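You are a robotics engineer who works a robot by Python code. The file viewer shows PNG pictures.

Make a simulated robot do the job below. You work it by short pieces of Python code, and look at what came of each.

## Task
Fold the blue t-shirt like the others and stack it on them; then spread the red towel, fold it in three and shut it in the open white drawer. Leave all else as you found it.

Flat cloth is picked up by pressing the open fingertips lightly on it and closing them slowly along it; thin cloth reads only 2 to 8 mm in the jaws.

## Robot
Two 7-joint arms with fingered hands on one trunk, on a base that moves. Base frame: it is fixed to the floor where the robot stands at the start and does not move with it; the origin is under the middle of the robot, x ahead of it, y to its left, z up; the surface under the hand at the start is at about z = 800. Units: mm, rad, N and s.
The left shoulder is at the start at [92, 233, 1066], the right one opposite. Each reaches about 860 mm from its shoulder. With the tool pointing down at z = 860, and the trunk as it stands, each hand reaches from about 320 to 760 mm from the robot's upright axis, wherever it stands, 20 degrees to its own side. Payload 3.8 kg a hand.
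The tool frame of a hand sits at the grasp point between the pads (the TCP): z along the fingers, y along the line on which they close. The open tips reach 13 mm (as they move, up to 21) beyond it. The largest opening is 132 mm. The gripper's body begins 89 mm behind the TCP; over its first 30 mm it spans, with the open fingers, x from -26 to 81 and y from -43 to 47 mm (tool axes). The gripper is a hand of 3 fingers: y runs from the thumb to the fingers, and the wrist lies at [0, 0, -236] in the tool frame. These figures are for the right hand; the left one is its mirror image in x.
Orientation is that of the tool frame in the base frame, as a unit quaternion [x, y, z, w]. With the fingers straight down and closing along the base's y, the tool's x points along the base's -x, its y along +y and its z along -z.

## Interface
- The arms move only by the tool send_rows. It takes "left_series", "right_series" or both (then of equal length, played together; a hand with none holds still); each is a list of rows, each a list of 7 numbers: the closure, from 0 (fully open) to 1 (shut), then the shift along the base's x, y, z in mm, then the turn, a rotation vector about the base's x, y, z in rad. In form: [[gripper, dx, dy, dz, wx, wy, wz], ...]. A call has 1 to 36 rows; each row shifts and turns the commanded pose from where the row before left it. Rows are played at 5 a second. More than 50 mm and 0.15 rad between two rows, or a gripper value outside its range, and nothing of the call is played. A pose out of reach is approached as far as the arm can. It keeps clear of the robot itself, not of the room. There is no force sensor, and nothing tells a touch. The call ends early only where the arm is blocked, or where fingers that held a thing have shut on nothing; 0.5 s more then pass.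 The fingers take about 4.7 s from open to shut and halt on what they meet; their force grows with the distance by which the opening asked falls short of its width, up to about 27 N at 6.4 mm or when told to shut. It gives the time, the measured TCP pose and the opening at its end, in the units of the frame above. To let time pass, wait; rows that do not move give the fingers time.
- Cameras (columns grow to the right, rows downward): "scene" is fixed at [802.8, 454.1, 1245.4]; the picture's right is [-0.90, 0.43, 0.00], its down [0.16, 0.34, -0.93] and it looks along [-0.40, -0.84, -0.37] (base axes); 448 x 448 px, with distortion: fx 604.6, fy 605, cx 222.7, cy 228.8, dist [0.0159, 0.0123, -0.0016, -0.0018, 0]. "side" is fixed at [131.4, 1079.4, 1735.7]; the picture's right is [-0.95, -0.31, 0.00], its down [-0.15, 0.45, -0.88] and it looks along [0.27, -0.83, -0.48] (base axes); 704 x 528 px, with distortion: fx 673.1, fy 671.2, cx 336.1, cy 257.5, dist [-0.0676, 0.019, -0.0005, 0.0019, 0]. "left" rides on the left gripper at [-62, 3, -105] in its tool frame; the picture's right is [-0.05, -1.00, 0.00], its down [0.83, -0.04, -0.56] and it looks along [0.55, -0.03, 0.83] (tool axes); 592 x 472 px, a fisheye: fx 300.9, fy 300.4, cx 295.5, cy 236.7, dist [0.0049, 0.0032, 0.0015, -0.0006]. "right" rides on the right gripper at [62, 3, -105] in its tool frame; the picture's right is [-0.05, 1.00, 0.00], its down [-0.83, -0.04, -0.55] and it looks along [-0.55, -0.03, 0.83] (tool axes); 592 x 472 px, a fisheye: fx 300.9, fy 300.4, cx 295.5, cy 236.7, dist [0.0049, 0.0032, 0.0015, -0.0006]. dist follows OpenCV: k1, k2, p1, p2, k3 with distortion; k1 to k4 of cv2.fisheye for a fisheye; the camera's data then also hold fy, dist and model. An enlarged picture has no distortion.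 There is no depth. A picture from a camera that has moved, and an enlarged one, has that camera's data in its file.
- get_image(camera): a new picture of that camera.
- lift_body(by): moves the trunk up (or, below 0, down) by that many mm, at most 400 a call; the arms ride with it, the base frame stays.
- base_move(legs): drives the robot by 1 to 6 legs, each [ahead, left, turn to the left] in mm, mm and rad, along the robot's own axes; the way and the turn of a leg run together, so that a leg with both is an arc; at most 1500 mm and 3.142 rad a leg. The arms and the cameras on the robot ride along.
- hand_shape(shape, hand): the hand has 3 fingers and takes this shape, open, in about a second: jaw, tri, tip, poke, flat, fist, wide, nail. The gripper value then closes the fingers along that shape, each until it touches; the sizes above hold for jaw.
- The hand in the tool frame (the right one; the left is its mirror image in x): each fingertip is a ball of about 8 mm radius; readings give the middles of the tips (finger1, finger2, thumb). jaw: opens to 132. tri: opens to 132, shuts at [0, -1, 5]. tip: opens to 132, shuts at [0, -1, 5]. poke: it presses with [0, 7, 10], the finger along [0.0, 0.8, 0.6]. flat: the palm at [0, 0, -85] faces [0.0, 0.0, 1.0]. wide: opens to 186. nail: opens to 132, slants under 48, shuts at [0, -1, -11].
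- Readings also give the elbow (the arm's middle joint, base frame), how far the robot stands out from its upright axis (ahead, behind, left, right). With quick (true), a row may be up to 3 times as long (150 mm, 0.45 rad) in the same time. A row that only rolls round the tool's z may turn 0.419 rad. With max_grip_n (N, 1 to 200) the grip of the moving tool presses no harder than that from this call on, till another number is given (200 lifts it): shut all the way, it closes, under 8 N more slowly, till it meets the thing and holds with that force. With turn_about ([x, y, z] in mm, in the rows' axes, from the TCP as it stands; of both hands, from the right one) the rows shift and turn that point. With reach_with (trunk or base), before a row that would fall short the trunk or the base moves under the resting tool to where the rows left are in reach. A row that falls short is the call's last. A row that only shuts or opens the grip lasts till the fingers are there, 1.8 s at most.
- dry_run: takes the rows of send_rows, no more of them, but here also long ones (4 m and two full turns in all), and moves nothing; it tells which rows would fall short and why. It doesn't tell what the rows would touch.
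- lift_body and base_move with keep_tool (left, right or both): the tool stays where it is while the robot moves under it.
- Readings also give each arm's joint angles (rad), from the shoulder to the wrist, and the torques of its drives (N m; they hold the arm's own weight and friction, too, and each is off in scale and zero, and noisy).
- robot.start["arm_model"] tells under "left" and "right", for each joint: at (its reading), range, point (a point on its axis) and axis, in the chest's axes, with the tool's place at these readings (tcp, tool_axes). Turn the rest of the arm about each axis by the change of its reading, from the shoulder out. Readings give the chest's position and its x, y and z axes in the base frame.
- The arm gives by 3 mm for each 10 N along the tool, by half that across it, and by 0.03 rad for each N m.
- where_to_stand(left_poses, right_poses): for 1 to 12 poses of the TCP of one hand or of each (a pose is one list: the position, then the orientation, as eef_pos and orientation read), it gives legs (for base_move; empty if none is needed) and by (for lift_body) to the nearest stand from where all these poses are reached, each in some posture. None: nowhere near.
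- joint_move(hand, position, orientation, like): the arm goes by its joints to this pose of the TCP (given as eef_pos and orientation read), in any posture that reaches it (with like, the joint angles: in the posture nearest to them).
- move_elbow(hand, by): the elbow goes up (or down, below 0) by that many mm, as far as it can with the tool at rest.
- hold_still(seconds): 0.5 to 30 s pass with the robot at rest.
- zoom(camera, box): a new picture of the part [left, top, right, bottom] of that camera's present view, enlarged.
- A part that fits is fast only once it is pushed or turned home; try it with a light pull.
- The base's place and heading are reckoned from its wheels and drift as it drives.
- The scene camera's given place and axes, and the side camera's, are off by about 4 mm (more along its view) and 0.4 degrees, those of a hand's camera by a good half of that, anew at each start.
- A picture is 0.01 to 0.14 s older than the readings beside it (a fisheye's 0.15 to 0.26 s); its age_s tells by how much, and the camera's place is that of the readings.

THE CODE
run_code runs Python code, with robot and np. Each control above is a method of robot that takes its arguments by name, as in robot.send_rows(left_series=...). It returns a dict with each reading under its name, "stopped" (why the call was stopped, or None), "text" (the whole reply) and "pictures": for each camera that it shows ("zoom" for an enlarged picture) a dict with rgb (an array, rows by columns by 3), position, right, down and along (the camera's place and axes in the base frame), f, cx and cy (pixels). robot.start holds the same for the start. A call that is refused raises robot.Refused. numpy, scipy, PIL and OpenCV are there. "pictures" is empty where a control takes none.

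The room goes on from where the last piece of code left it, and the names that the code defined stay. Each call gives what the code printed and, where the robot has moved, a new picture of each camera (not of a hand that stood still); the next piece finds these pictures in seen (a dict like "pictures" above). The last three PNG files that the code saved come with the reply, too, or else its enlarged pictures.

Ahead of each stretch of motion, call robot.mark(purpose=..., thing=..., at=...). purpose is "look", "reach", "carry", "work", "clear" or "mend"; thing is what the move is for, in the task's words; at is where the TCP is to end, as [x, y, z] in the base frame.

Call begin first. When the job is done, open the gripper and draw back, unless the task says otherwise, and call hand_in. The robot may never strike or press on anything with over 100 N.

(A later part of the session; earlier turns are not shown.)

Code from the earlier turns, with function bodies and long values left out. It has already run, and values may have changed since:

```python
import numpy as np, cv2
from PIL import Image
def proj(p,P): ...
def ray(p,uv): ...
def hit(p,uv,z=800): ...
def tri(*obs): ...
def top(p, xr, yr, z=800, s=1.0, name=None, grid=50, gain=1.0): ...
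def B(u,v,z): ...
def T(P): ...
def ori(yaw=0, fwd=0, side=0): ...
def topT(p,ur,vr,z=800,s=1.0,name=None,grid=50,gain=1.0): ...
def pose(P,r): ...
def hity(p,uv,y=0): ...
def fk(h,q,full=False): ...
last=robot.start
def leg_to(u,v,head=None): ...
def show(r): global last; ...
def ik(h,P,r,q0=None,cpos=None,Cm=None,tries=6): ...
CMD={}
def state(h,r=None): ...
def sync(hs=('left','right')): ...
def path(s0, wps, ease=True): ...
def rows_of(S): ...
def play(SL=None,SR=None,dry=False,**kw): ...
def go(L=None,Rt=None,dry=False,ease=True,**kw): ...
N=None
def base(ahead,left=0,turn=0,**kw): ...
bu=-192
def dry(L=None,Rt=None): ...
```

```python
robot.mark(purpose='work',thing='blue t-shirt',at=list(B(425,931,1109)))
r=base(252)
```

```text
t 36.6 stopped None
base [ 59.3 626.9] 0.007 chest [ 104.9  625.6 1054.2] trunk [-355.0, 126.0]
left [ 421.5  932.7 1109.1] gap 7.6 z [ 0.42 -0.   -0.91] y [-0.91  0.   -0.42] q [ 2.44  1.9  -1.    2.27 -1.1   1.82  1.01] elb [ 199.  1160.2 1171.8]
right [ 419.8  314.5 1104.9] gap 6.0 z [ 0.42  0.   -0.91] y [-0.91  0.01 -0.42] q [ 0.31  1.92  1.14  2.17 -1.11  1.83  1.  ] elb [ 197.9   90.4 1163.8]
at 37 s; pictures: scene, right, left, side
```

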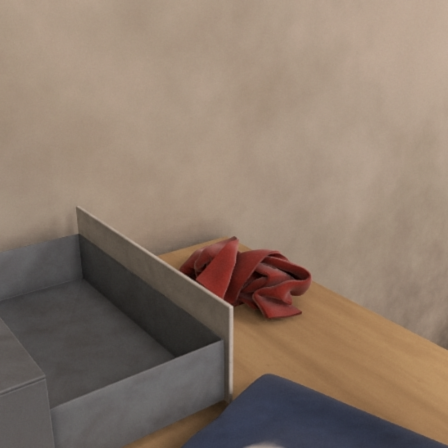

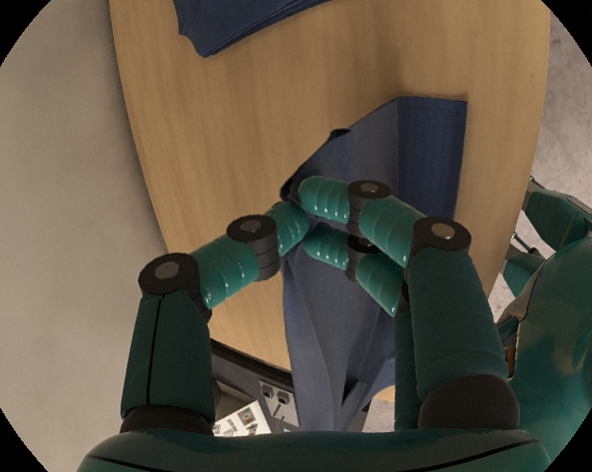

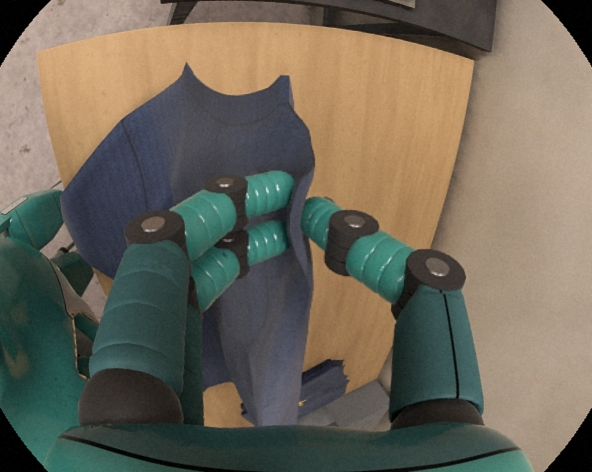

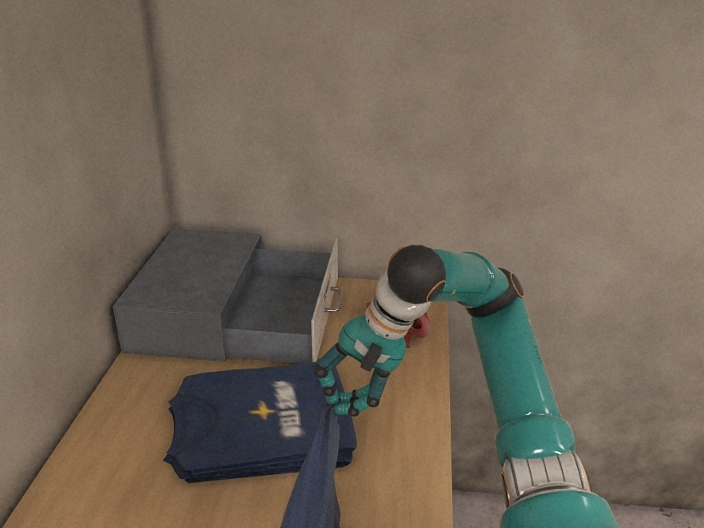

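```python
Lw=[(10,[585,932,965,90,10,0,1]),(22,[742,932,828,90,-3,0,1])]
Rw=[(10,[585,314,961,90,10,0,1]),(22,[742,314,824,90,-3,0,1])]
d=go(Lw,Rw,dry=True)
if d['text'].startswith('every row'):
    robot.mark(purpose='work',thing='blue t-shirt',at=list(B(742,932,828)))
    r=go(Lw,Rw)
```

```text
left rows 22 max step [26.185  0.032]
right rows 22 max step [26.318  0.032]
right hand would fall short: row 16, 17, 18, 19, 20, 21, 22 (row 16: joint 2 at its end (1 is at the shoulder); short by 19.0 mm and 0.017 rad; another posture of the arm reaches the last pose; with reach_with the robot looks for a place from which the rows are in reach)
left fingertips at the last pose, as now bent (base frame): [[548.0, 1062.0, 826.0], [553.0, 1038.0, 824.0], [568.0, 1053.0, 825.0]]
right fingertips at the last pose, as now bent (base frame): [[667.0, 431.0, 822.0], [661.0, 454.0, 821.0], [677.0, 445.0, 823.0]]
at 38 s; pictures: scene, side
```

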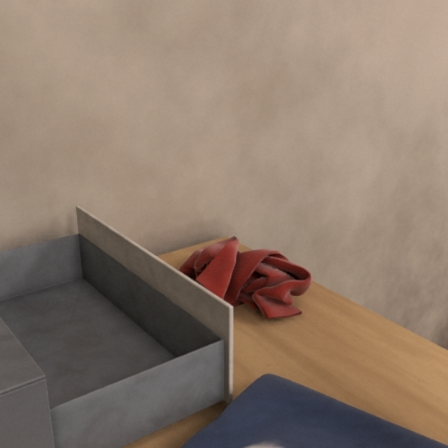

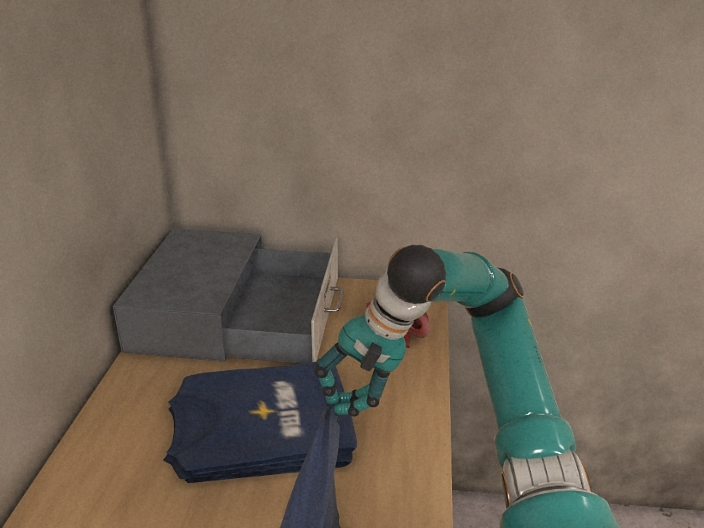

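```python
def dryq(L=None,Rt=None,ease=True):
    kw={}
    for h,w in (('left',L),('right',Rt)):
        if w: kw[h+'_series']=rows_of(path(CMD[h],w,ease))
    n=max(len(v) for v in kw.values())
    for k in kw: kw[k]=kw[k]+[[kw[k][-1][0],0,0,0,0,0,0]]*(n-len(kw[k]))
    r=robot.dry_run(**kw); t='\n'.join(l for l in r['text'].split('\n') if 'fingertips' not in l)[:600]; print(t); return t.startswith('every row')
for name,Rw_ in dict(
  a=[(10,[585,314,961,90,25,0,1]),(22,[742,314,824,90,0,0,1])],
  b=[(10,[585,314,961,90,20,0,1]),(22,[742,314,824,90,10,0,1])],
  c=[(10,[585,314,961,90,15,10,1]),(22,[742,314,824,90,0,10,1])],
  d=[(10,[585,314,961,90,15,-10,1]),(22,[742,314,824,90,0,-10,1])],
  e=[(16,[742,314,824,90,0,0,1])]).items():
    print(name);dryq(None,Rw_)
dry(None,[[742,314,824,90,0,0]])
```

```text
a
every row is in reach
b
every row is in reach
c
every row is in reach
d
right hand would fall short: row 16, 17, 18, 19, 20, 21, 22 (row 16: joint 2 at its end (1 is at the shoulder); short by 21.0 mm and 0.035 rad; another posture of the arm reaches the last pose; with reach_with the robot looks for a place from which the rows are in reach)
e
every row is in reach
right hand would fall short: row 1 (row 1: joint 2 at its end (1 is at the shoulder); short by 92.0 mm and 0.105 rad; another posture of the arm reaches the last pose; with reach_with the robot looks for a place from which the rows are in reach)
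at 38 s; pictures: scene, side
```

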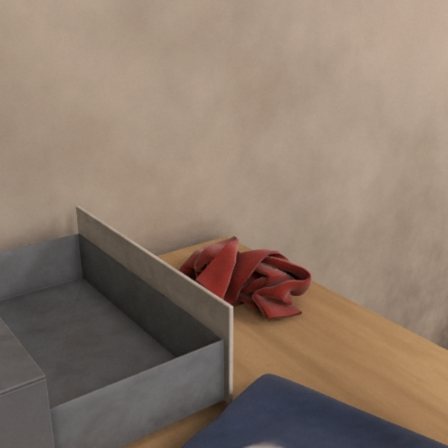

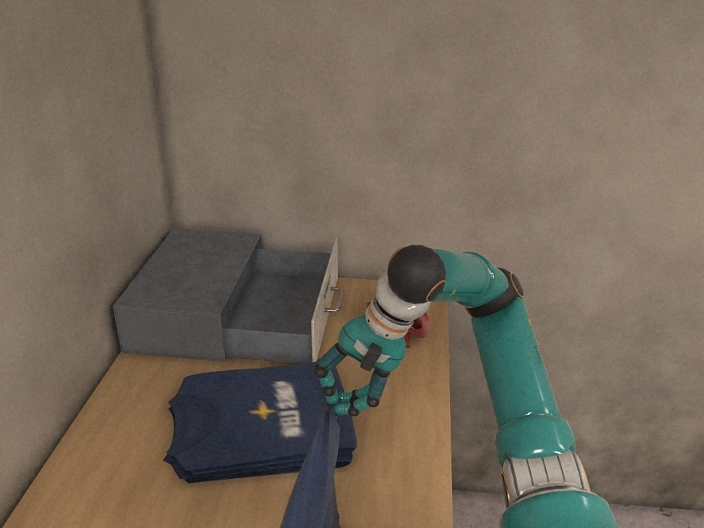

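```python
Lw=[(10,[585,932,965,90,25,0,1]),(22,[742,932,828,90,0,0,1])]
Rw=[(10,[585,314,961,90,25,0,1]),(22,[742,314,824,90,0,0,1])]
if dryq(Lw,Rw):
    robot.mark(purpose='work',thing='blue t-shirt',at=list(B(742,932,828)))
    r=go(Lw,Rw)
```

```text
every row is in reach
t 44.7 stopped None
base [ 59.7 626.9] 0.007 chest [ 104.8  625.6 1055.3] trunk [-355.0, 126.0]
left [742.4 931.3 827.5] gap 7.6 z [ 0.  0. -1.] y [-1. -0.  0.] q [ 1.96  0.92 -1.39  0.77 -1.46  1.53  0.28] elb [ 448.6  985.6 1073. ]
right [741.8 313.5 824. ] gap 6.0 z [-0. -0. -1.] y [-1.  0.  0.] q [ 1.75  0.87 -0.82  0.8  -1.91  1.72  0.27] elb [ 449.5  263.6 1024.8]
left meas-cmd [ 0.4 -0.7 -0.5  0.2 -0.  -0. ] tips [[-11.4, 7.8, 3.4], [11.6, 9.4, 3.9], [0.1, -9.0, 1.8]]
right meas-cmd [-0.2 -0.5  0.  -0.1 -0.1 -0.1] tips [[13.1, 6.5, 2.7], [-12.6, 8.0, 4.1], [0.2, -5.3, 1.1]]
at 45 s; pictures: scene, right, left, side
```

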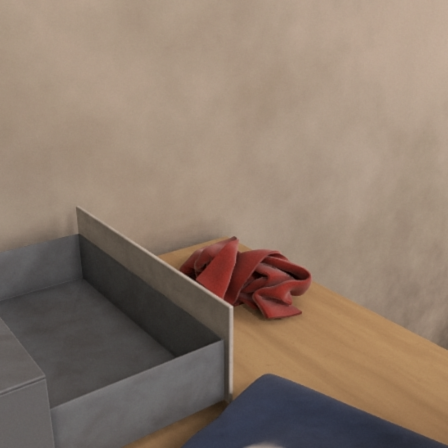

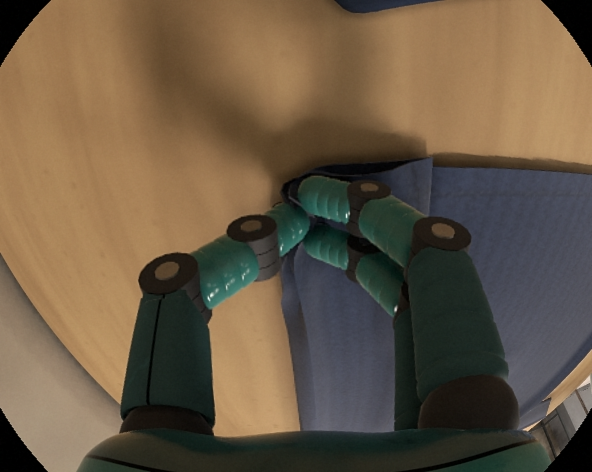

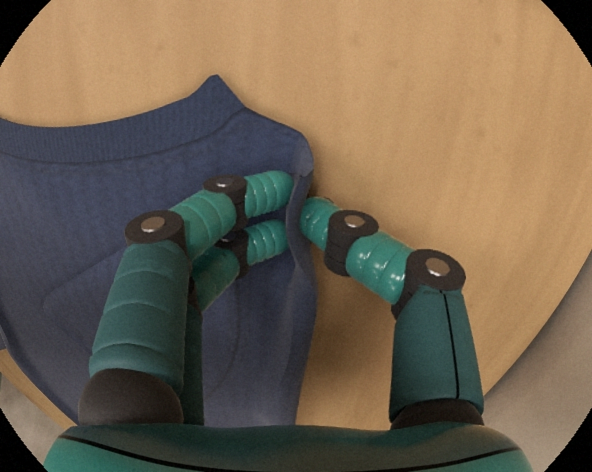

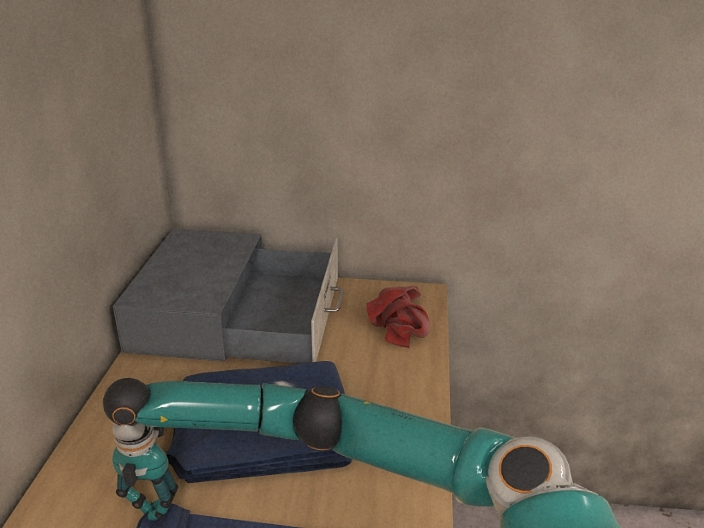

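```python
robot.mark(purpose='clear',thing='blue t-shirt',at=list(B(520,900,1010)))
Lw=[(7,[758,932,830,90,4,0,.70]),(11,[752,932,890,90,6,0,.62]),(22,[520,890,1010,90,5,0,.62])]
Rw=[(7,[758,314,826,90,4,0,.70]),(11,[752,314,886,90,6,0,.62]),(22,[520,314,1010,90,5,0,.62])]
if dryq(Lw,Rw): r=go(Lw,Rw)
```

```text
every row is in reach
t 49.8 stopped None
base [ 59.7 626.9] 0.007 chest [ 105.   625.6 1054.6] trunk [-355.0, 126.0]
left [ 520.   890.4 1009.9] gap 48.8 z [ 0.09  0.   -1.  ] y [-1.   -0.   -0.09] q [ 2.25  1.53 -1.26  1.97 -1.22  1.73  0.98] elb [ 316.9 1116.  1171.1]
right [ 519.2  313.9 1010. ] gap 49.6 z [ 0.09  0.   -1.  ] y [-1.    0.   -0.09] q [ 1.85  1.6  -0.8   1.94 -1.27  1.87  0.88] elb [ 306.3  115.  1131.8]
left meas-cmd [-0.   0.4 -0.1  0.2  0.4  0.2] tips [[-12.1, 33.6, 6.5], [11.6, 33.2, 6.4], [0.4, -34.0, 4.5]]
right meas-cmd [-0.8 -0.1  0.  -0.2  0.   0. ] tips [[11.8, 32.8, 4.9], [-12.0, 31.9, 5.2], [-0.7, -34.2, 4.2]]
at 50 s; pictures: scene, right, left, side
```

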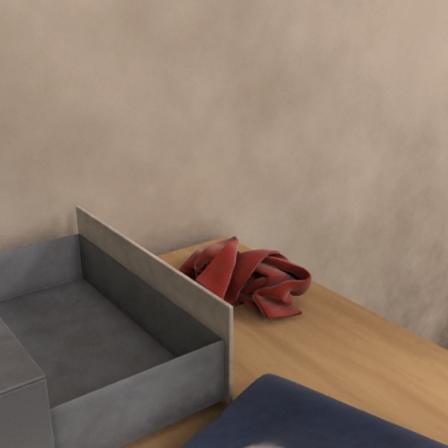

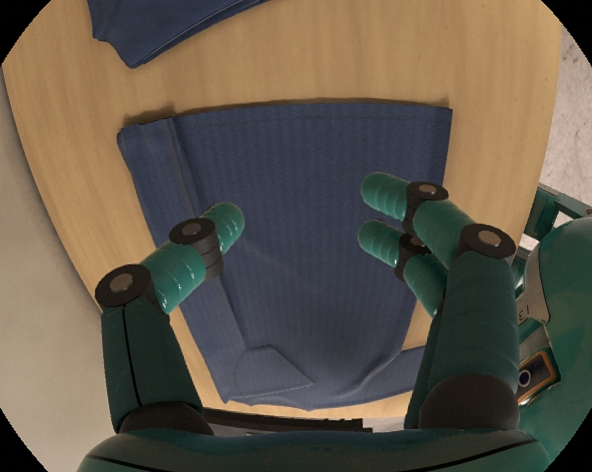

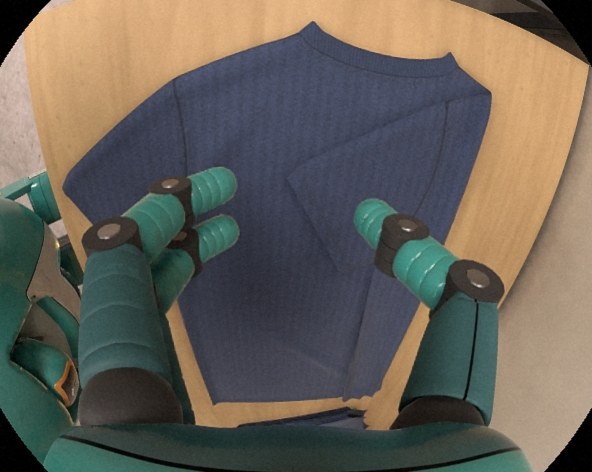

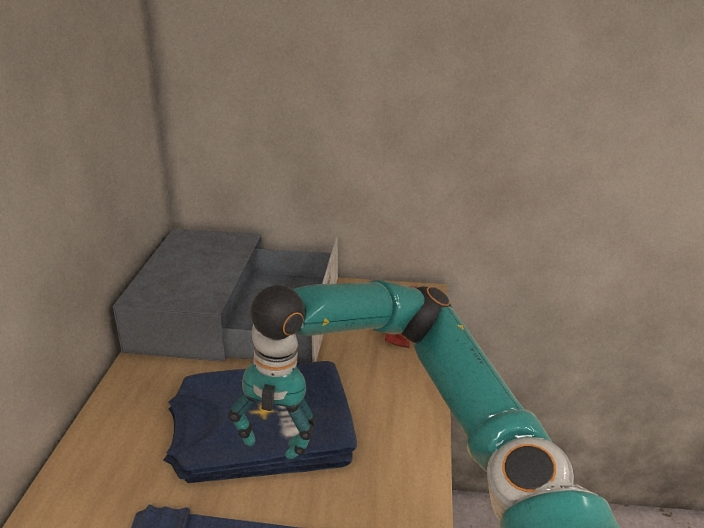

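```python
S3=dict(seen)
topT(S3['left'],(200,850),(250,1050),z=805,s=1.3,name='a.png',gain=1.6)
topT(S3['right'],(200,850),(250,1050),z=805,s=1.3,name='b.png',gain=1.6)
z=robot.zoom(camera='right',box=[100,80,220,200])['pictures']['zoom'];Image.fromarray(np.clip(z['rgb']*1.5,0,255).astype(np.uint8)).save('c.png')
```

```text
at 50 s; pictures: a.png, b.png, c.png
```

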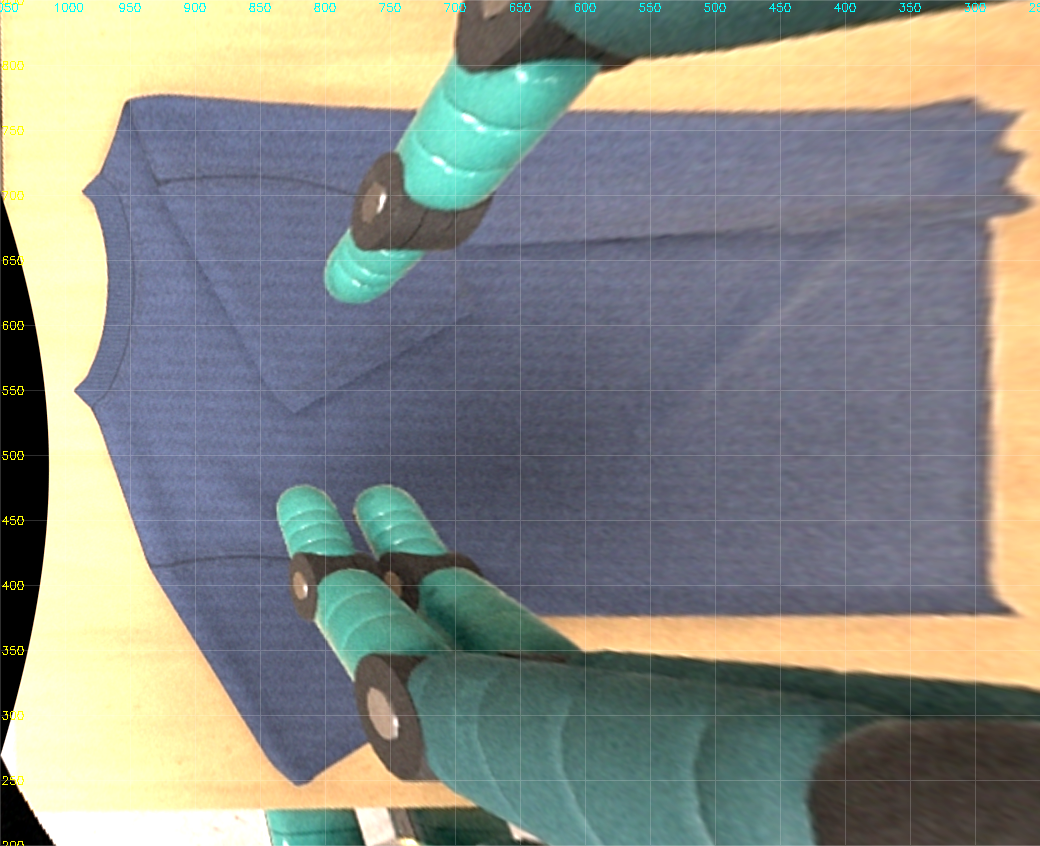

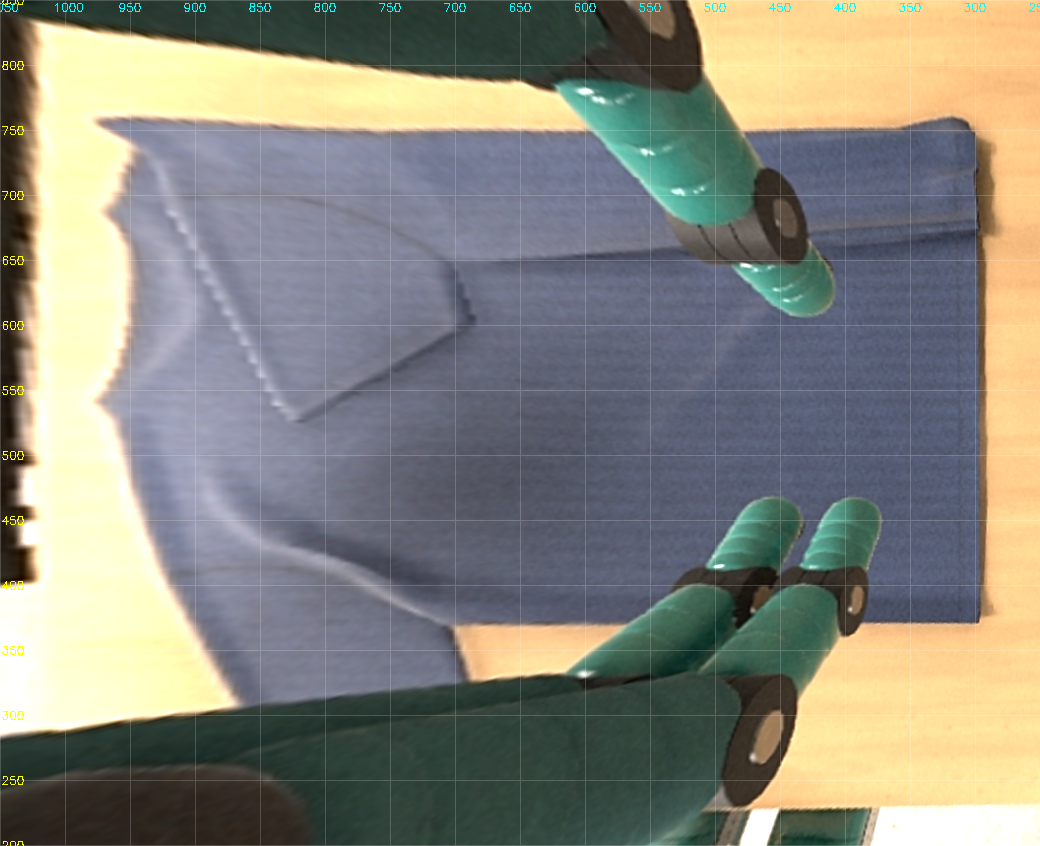

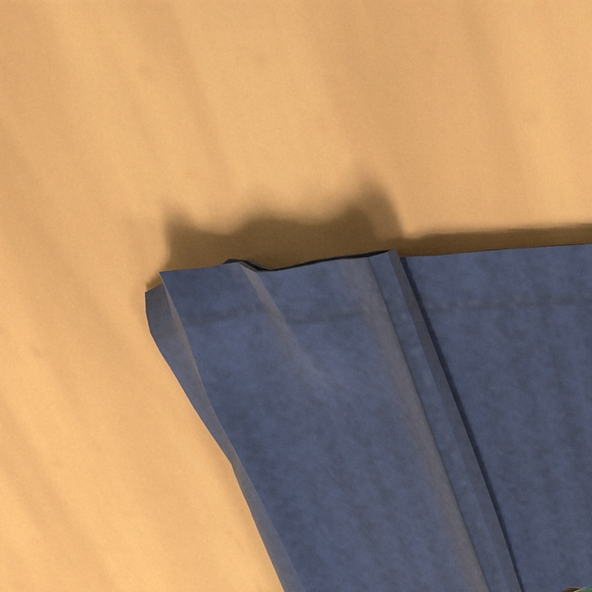

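```python
bu=59.7
for ru in (250,280,300,320,340):
    print(ru,end=' ');dryq([(20,[bu+ru,817,818,90,0,0,.7])],[(20,[bu+ru+122,318,814,90,0,0,.7])])
pl=robot.zoom(camera='left',box=[40,120,200,280])['pictures']['zoom']
```

```text
250 left hand would fall short: row 12, 13, 14, 15, 16, 17, 18, 19, 20 (row 12: joint 4 at its end (1 is at the shoulder); short by 16.0 mm and 0.0 rad; the last pose is in reach with the trunk moved by -200.0 mm; with reach_with the robot looks for a place from which the rows are in reach)
280 left hand would fall short: row 14, 15, 16, 17, 18, 19, 20 (row 14: joint 4, 6 at its end (1 is at the shoulder); short by 13.0 mm and 0.0 rad; the last pose is in reach with the trunk moved by 50.0 mm; with reach_with the robot looks for a place from which the rows are in reach)
300 left hand would fall short: row 16, 17, 18, 19, 20 (row 16: joint 4, 6 at its end (1 is at the shoulder); short by 12.0 mm and 0.0 rad; another posture of the arm reaches the last pose; with reach_with the robot looks for a place from which the rows are in reach)
320 left hand would fall short: row 18, 19, 20 (row 18: joint 4, 6 at its end (1 is at the shoulder); short by 4.0 mm and 0.0 rad; another posture of the arm reaches the last pose; with reach_with the robot looks for a place from which the rows are in reach)
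340 every row is in reach
at 50 s; pictures: scene, side, 077_zoom.png
```

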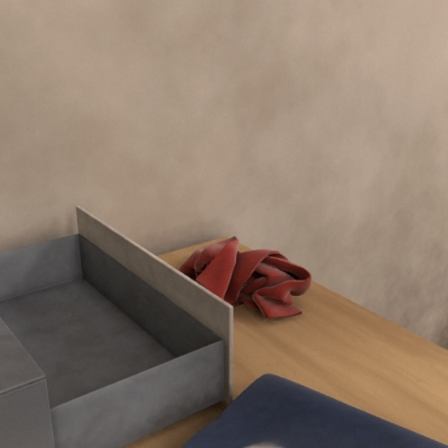

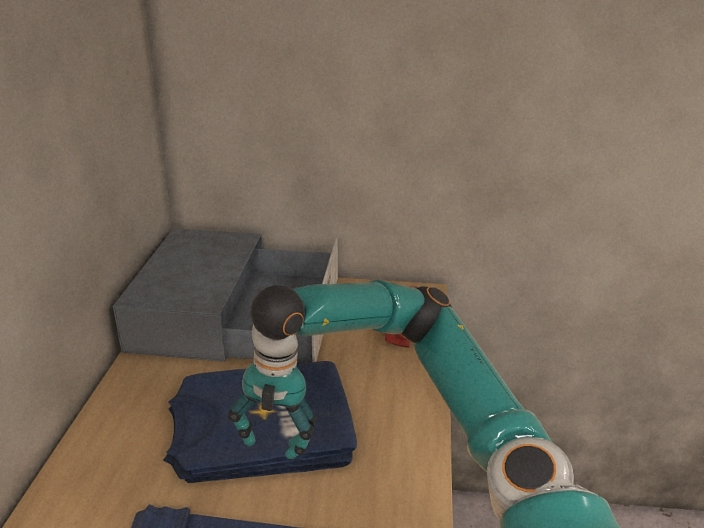

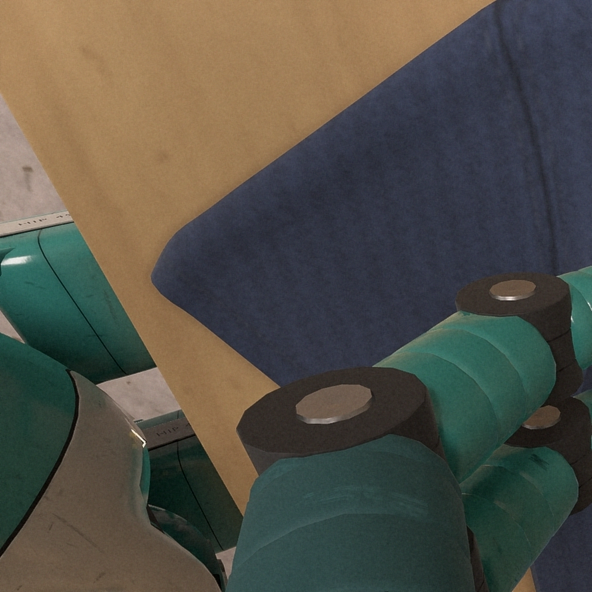

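```python
robot.mark(purpose='reach',thing='blue t-shirt',at=list(B(291,815,818)))
r=base(-118)
Lw=[(12,[293,815,880,90,0,0,.665])];Rw=[(12,[408,320,876,90,0,0,.69])]
if dryq(Lw,Rw): r=go(Lw,Rw)
```

```text
t 51.3 stopped None
base [-59.7 623.7] 0.004 chest [ -14.9  624.8 1054.6] trunk [-356.0, 126.0]
left [ 401.3  888.4 1010. ] gap 48.8 z [ 0.09  0.   -1.  ] y [-1.    0.   -0.09] q [ 2.25  1.53 -1.26  1.96 -1.22  1.74  0.97] elb [ 199.6 1114.5 1170.9]
right [ 398.8  312.7 1010.1] gap 49.6 z [ 0.09  0.   -1.  ] y [-1.    0.01 -0.09] q [ 1.85  1.6  -0.8   1.94 -1.27  1.87  0.88] elb [ 187.   113.7 1132.1]
every row is in reach
t 54.2 stopped None
base [-60.2 623.8] 0.004 chest [ -14.5  624.8 1055.6] trunk [-356.0, 126.0]
left [293.4 815.2 879.8] gap 43.6 z [ 0. -0. -1.] y [-1. -0. -0.] q [ 2.08  1.45 -1.34  2.44 -1.34  1.46  1.44] elb [ 225.5 1105.1 1140.9]
right [408.  319.9 875.5] gap 41.2 z [-0.  0. -1.] y [-1. -0.  0.] q [ 1.59  1.54 -0.91  1.99 -1.43  1.63  0.87] elb [ 194.6  111.3 1089. ]
left meas-cmd [ 0.4  0.2 -0.2  0.2  0.2 -0. ] tips [[-12.1, 31.5, 6.0], [11.5, 30.6, 6.6], [0.6, -31.0, 3.9]]
right meas-cmd [ 0.  -0.1 -0.5  0.1 -0.1  0.2] tips [[12.5, 29.3, 4.3], [-12.5, 27.6, 5.4], [-0.2, -29.8, 5.1]]
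at 54 s; pictures: scene, right, left, side
```

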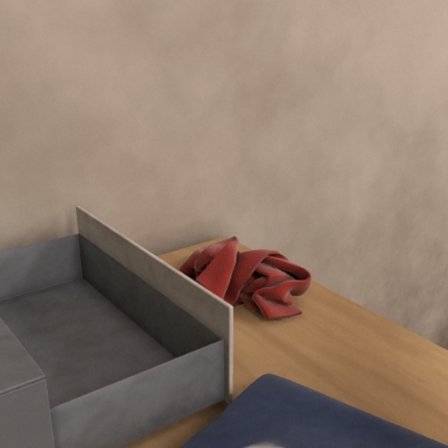

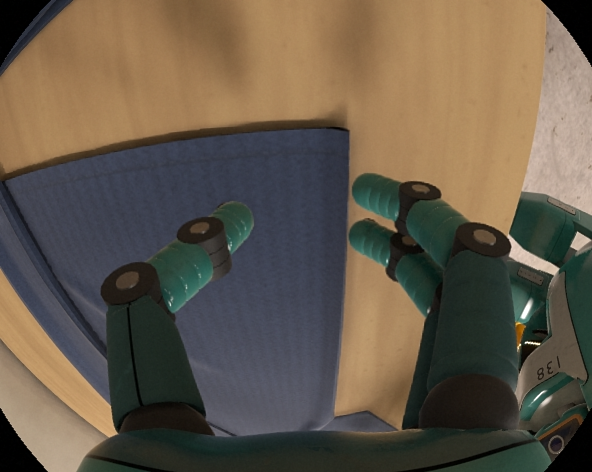

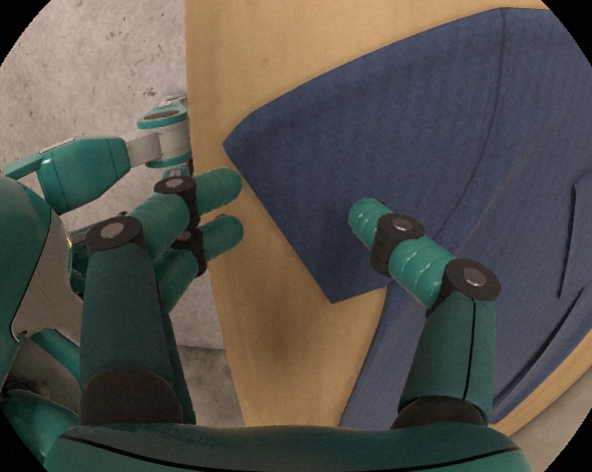

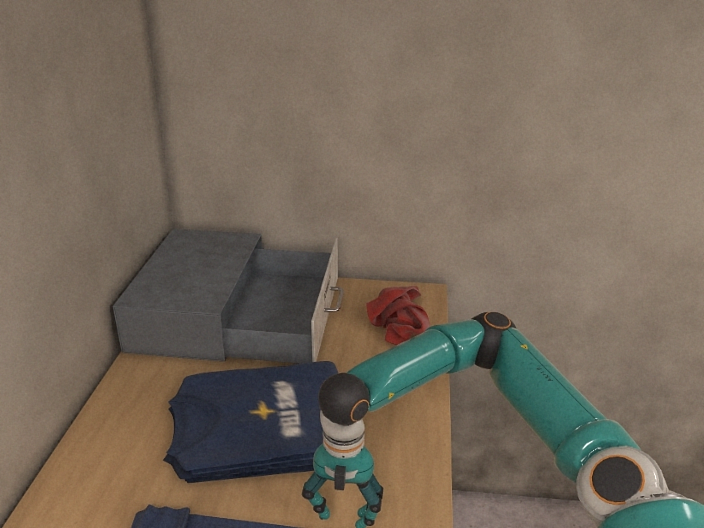

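```python
S4=dict(seen)
print('sleeve tip',T(hit(S4['left'],(223,146),808)),'lower',T(hit(S4['left'],(332,302),808)),'armpit',T(hit(S4['left'],(387,286),808)),'top edge',T(hit(S4['left'],(250,112),808)),T(hit(S4['left'],(330,70),808)))
print('hem corner',T(hit(S4['right'],(349,129),803)),'edge',T(hit(S4['right'],(346,250),803)),'flap',T(hit(S4['right'],(5,181),806)))
print('table edge',T(hit(S4['left'],(188,100),802)),T(hit(S4['right'],(540,120),797)))
```

```text
sleeve tip [248.2 823.3 808. ] lower [330.3 694.7 808. ] armpit [374.2 714.2 808. ] top edge [264.9 844.7 808. ] [309.1 871.8 808. ]
hem corner [374.9 300.2 803. ] edge [374.  389.6 803. ] flap [661.5 301.9 806. ]
table edge [225.3 851.9 802. ] [223.5 284.5 797. ]
at 54 s; pictures: none, as the robot has not moved
```

```python
r=go([(4,[292,820,832,N,N,N,N]),(8,[292,820,815,N,N,N,N])],[(4,[408,324,828,N,N,N,N]),(8,[408,324,811,N,N,N,N])])
```

```text
t 56.3 stopped None
base [-60.2 623.8] 0.004 chest [ -15.4  625.  1055.6] trunk [-356.0, 126.0]
left [291.6 820.2 818.1] gap 44.4 z [ 0.  0. -1.] y [-1. -0.  0.] q [ 1.92  1.42 -1.41  2.46 -1.54  1.38  1.47] elb [ 233.  1108.1 1110. ]
right [408.3 323.7 814.1] gap 41.2 z [-0.    0.01 -1.  ] y [-1. -0.  0.] q [ 1.48  1.5  -0.95  2.   -1.54  1.52  0.88] elb [ 197.4  110.8 1064.9]
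left meas-cmd [-0.4  0.2  3.1  0.2 -0.   0. ] tips [[-12.2, 30.2, 6.6], [12.1, 29.8, 4.9], [0.6, -31.0, 3.9]]
right meas-cmd [ 0.3 -0.3  3.1  0.2 -0.   0.4] tips [[12.5, 29.3, 4.3], [-12.3, 27.5, 4.9], [-0.2, -29.8, 5.1]]
at 56 s; pictures: scene, right, left, side
```

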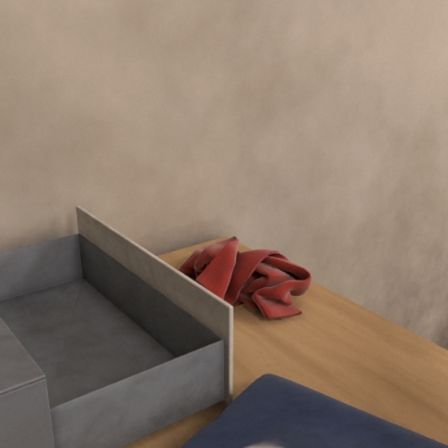

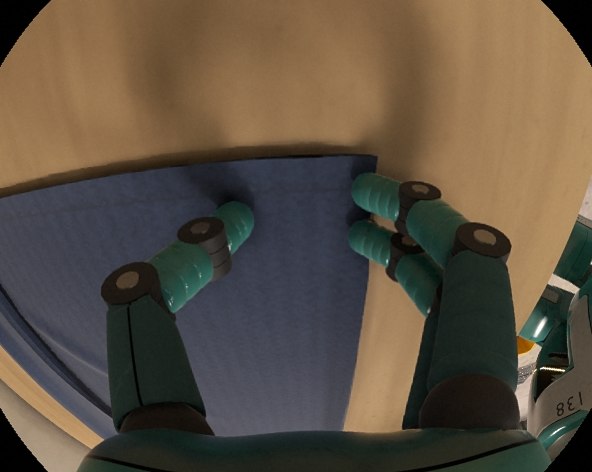

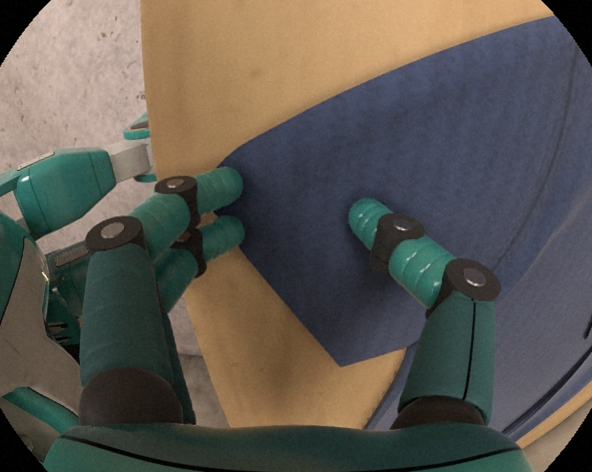

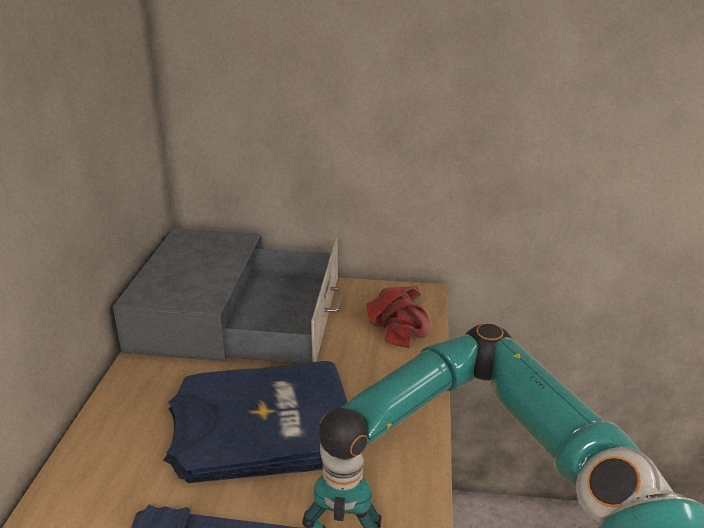

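```python
robot.mark(purpose='work',thing='blue t-shirt',at=list(B(310,820,816)))
r=go([(9,[311,N,815.5,N,N,N,.96]),(10,[N,N,N,N,N,N,1]),(12,[N]*7)],[(9,[426,N,811.5,N,N,N,.96]),(10,[N,N,N,N,N,N,1]),(12,[N]*7)],ease=False)
robot.zoom(camera='right',box=[230,130,370,270]);robot.zoom(camera='left',box=[230,130,370,270])
```

```text
t 60.0 stopped None
base [-60.2 623.8] 0.004 chest [ -14.9  625.1 1054.7] trunk [-356.0, 126.0]
left [310.7 820.9 816.5] gap 6.4 z [ 0.  0. -1.] y [-1. -0. -0.] q [ 1.95  1.41 -1.44  2.4  -1.54  1.37  1.42] elb [ 236.6 1104.5 1111. ]
right [427.  324.1 812.1] gap 8.0 z [ 0.    0.01 -1.  ] y [-1. -0. -0.] q [ 1.52  1.47 -0.99  1.93 -1.55  1.52  0.85] elb [ 210.   117.8 1062. ]
left meas-cmd [-0.3  0.9  1.   0.2  0.2  0.1] tips [[-11.8, 6.2, 2.8], [12.1, 7.4, 3.4], [-0.9, -4.8, 0.1]]
right meas-cmd [1.  0.1 0.6 0.2 0.  0.3] tips [[12.4, 7.5, 2.8], [-12.2, 8.3, 3.3], [-0.8, -6.4, 0.5]]
at 60 s; pictures: scene, right, left, side, 086_zoom.png, 087_zoom.png
```

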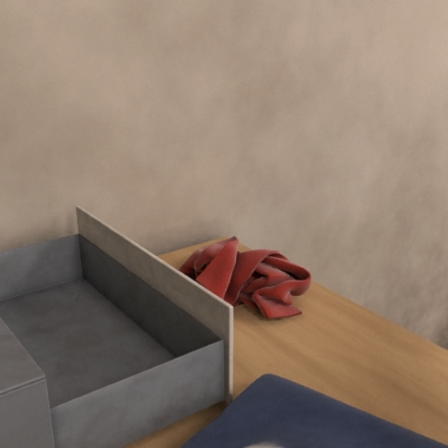

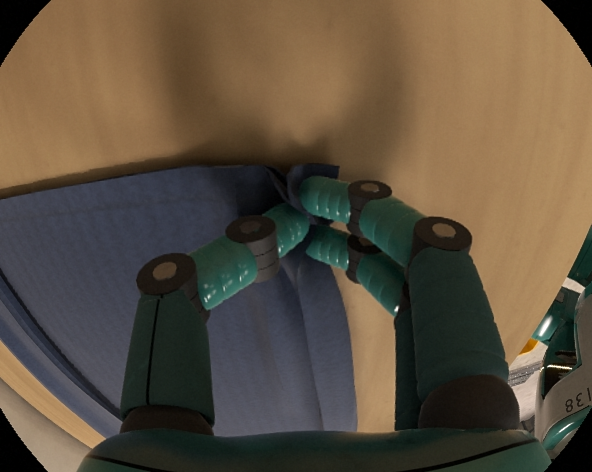

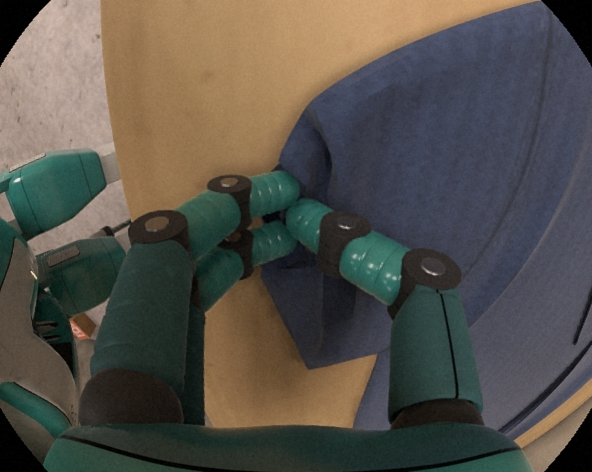

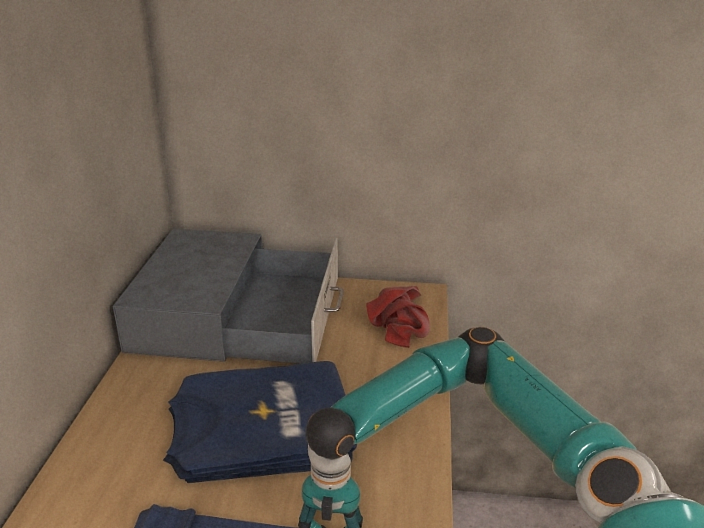

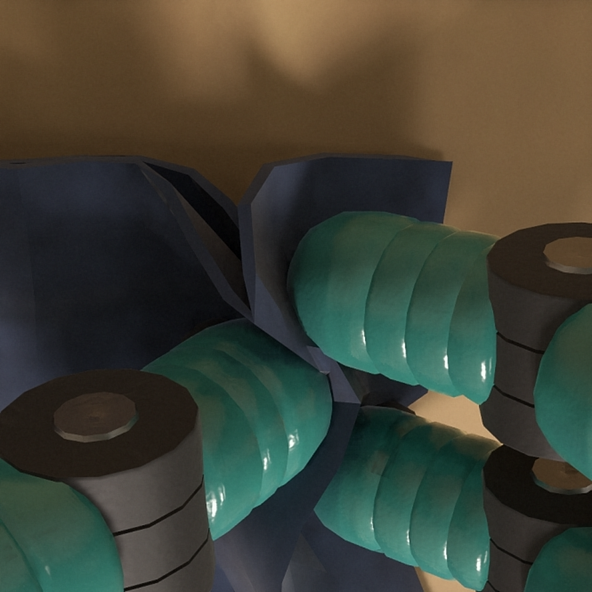

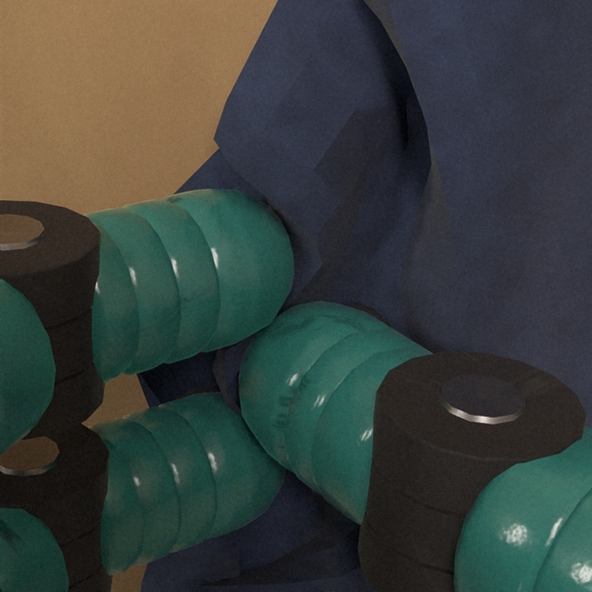

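```python
r=go([(7,[352,820,895,90,0,0,1])],[(7,[438,324,846,90,0,0,1])])
robot.zoom(camera='right',box=[200,100,400,300]);robot.zoom(camera='left',box=[200,100,400,300])
```

```text
t 65.3 stopped None
base [-60.2 623.8] 0.004 chest [ -14.4  625.  1054.6] trunk [-356.0, 126.0]
left [351.9 820.  895.6] gap 5.6 z [ 0. -0. -1.] y [-1. -0. -0.] q [ 2.08  1.4  -1.32  2.22 -1.32  1.52  1.28] elb [ 237.2 1097.  1137.9]
right [439.5 323.8 846.1] gap 8.0 z [ 0.  0. -1.] y [-1. -0. -0.] q [ 1.59  1.45 -0.96  1.88 -1.5   1.6   0.83] elb [ 217.2  123.4 1070. ]
left meas-cmd [-0.1  0.   0.6  0.2  0.1 -0.1] tips [[-11.3, 6.8, 4.3], [12.1, 7.4, 3.4], [-0.9, -4.8, 0.1]]
right meas-cmd [ 1.5 -0.2  0.1  0.   0.   0.2] tips [[12.4, 7.5, 2.8], [-13.1, 7.9, 2.5], [-0.8, -6.4, 0.5]]
at 66 s; pictures: scene, right, left, side, 090_zoom.png, 091_zoom.png
```

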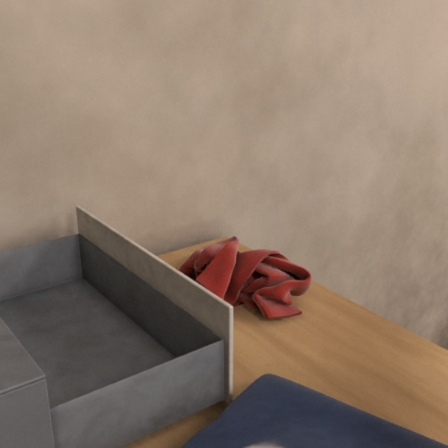

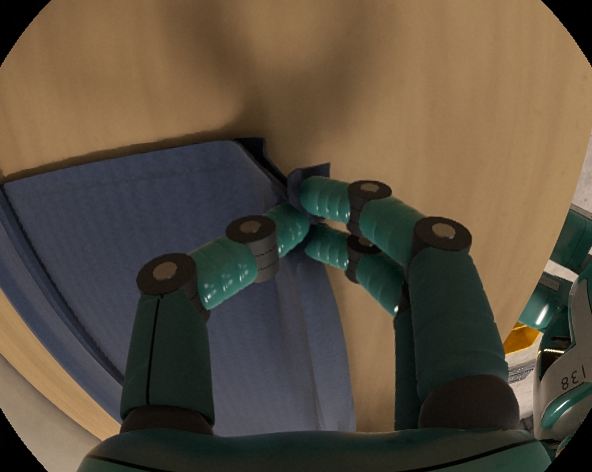

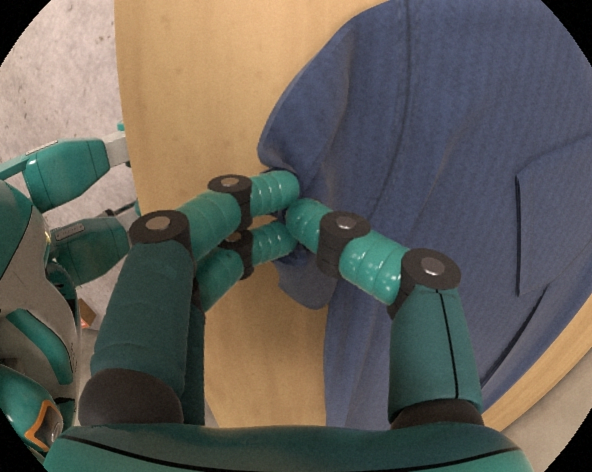

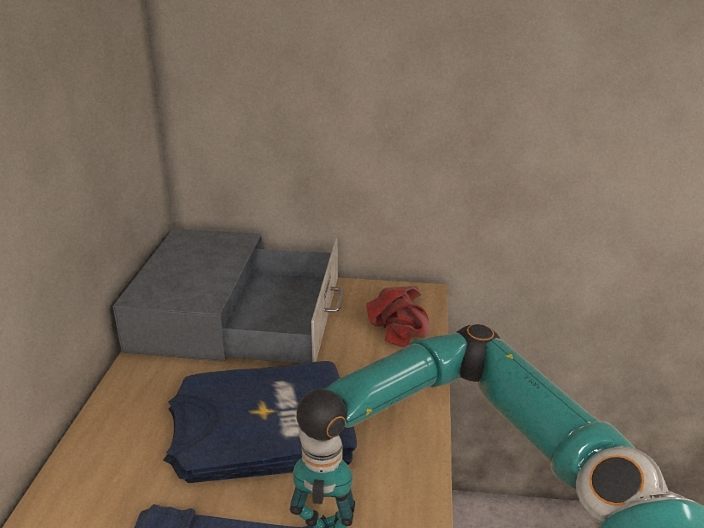

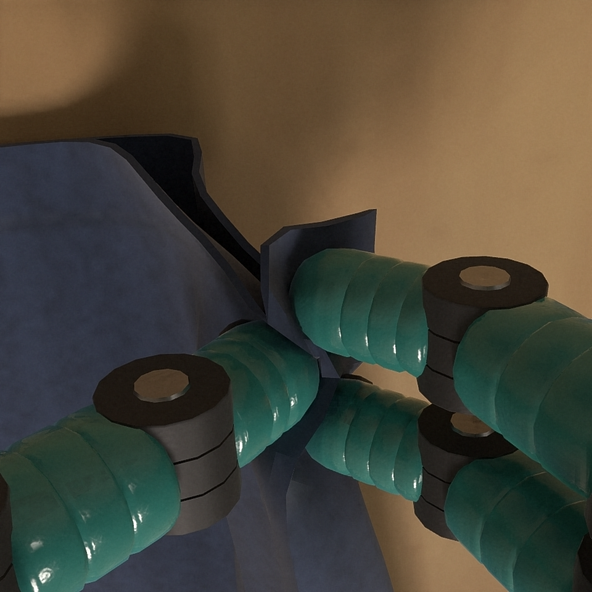

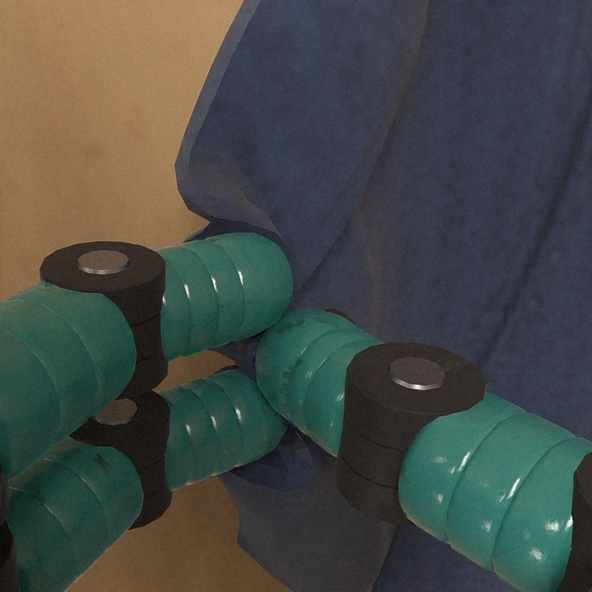

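```python
Lw=[(5,[420,820,955,90,0,0,1]),(10,[505,820,970,90,-5,0,1])];Rw=[(5,[462,324,866,90,-8,0,1]),(10,[497,324,872,90,-18,0,1])]
robot.mark(purpose='work',thing='blue t-shirt',at=list(B(505,820,970)))
if dryq(Lw,Rw):
    r=go(Lw,Rw)
    r=base(115,keep_tool='both'); sync()
```

```text
every row is in reach
t 68.9 stopped None
base [-60.2 623.8] 0.004 chest [ -14.7  624.8 1056.1] trunk [-356.0, 126.0]
left [505.1 820.  970.2] gap 5.2 z [-0.08  0.   -1.  ] y [-1.    0.    0.08] q [ 2.21  1.08 -1.36  1.38 -1.26  1.78  0.82] elb [ 301.8 1011.9 1155.2]
right [497.5 324.1 872.7] gap 8.0 z [-0.31 -0.   -0.95] y [-0.95 -0.    0.31] q [ 1.88  1.14 -1.21  1.22 -1.36  1.89  0.55] elb [ 297.2  203.3 1080. ]
left meas-cmd [ 0.1 -0.   0.2 -0.   0.1  0.1] tips [[-11.3, 6.8, 4.3], [12.1, 6.9, 3.7], [0.7, -5.2, 1.8]]
right meas-cmd [ 0.5  0.1  0.7  0.3  0.1 -0.1] tips [[12.4, 7.5, 2.8], [-13.1, 7.9, 2.5], [-0.8, -6.4, 0.5]]
t 72.0 stopped None
base [ 56.6 621.5] 0.001 chest [ 101.7  625.6 1055.8] trunk [-357.0, 125.0]
left [507.1 819.4 970.2] gap 5.2 z [-0.09  0.   -1.  ] y [-1.    0.    0.09] q [ 2.2   1.31 -1.29  1.9  -1.14  1.73  1.12] elb [ 373.7 1070.8 1160.9]
right [498.9 323.4 872.3] gap 8.0 z [-0.31  0.   -0.95] y [-0.95 -0.    0.31] q [ 1.75  1.45 -1.13  1.81 -1.23  1.79  0.82] elb [ 341.8  131.8 1093.2]
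at 72 s; pictures: scene, right, left, side
```

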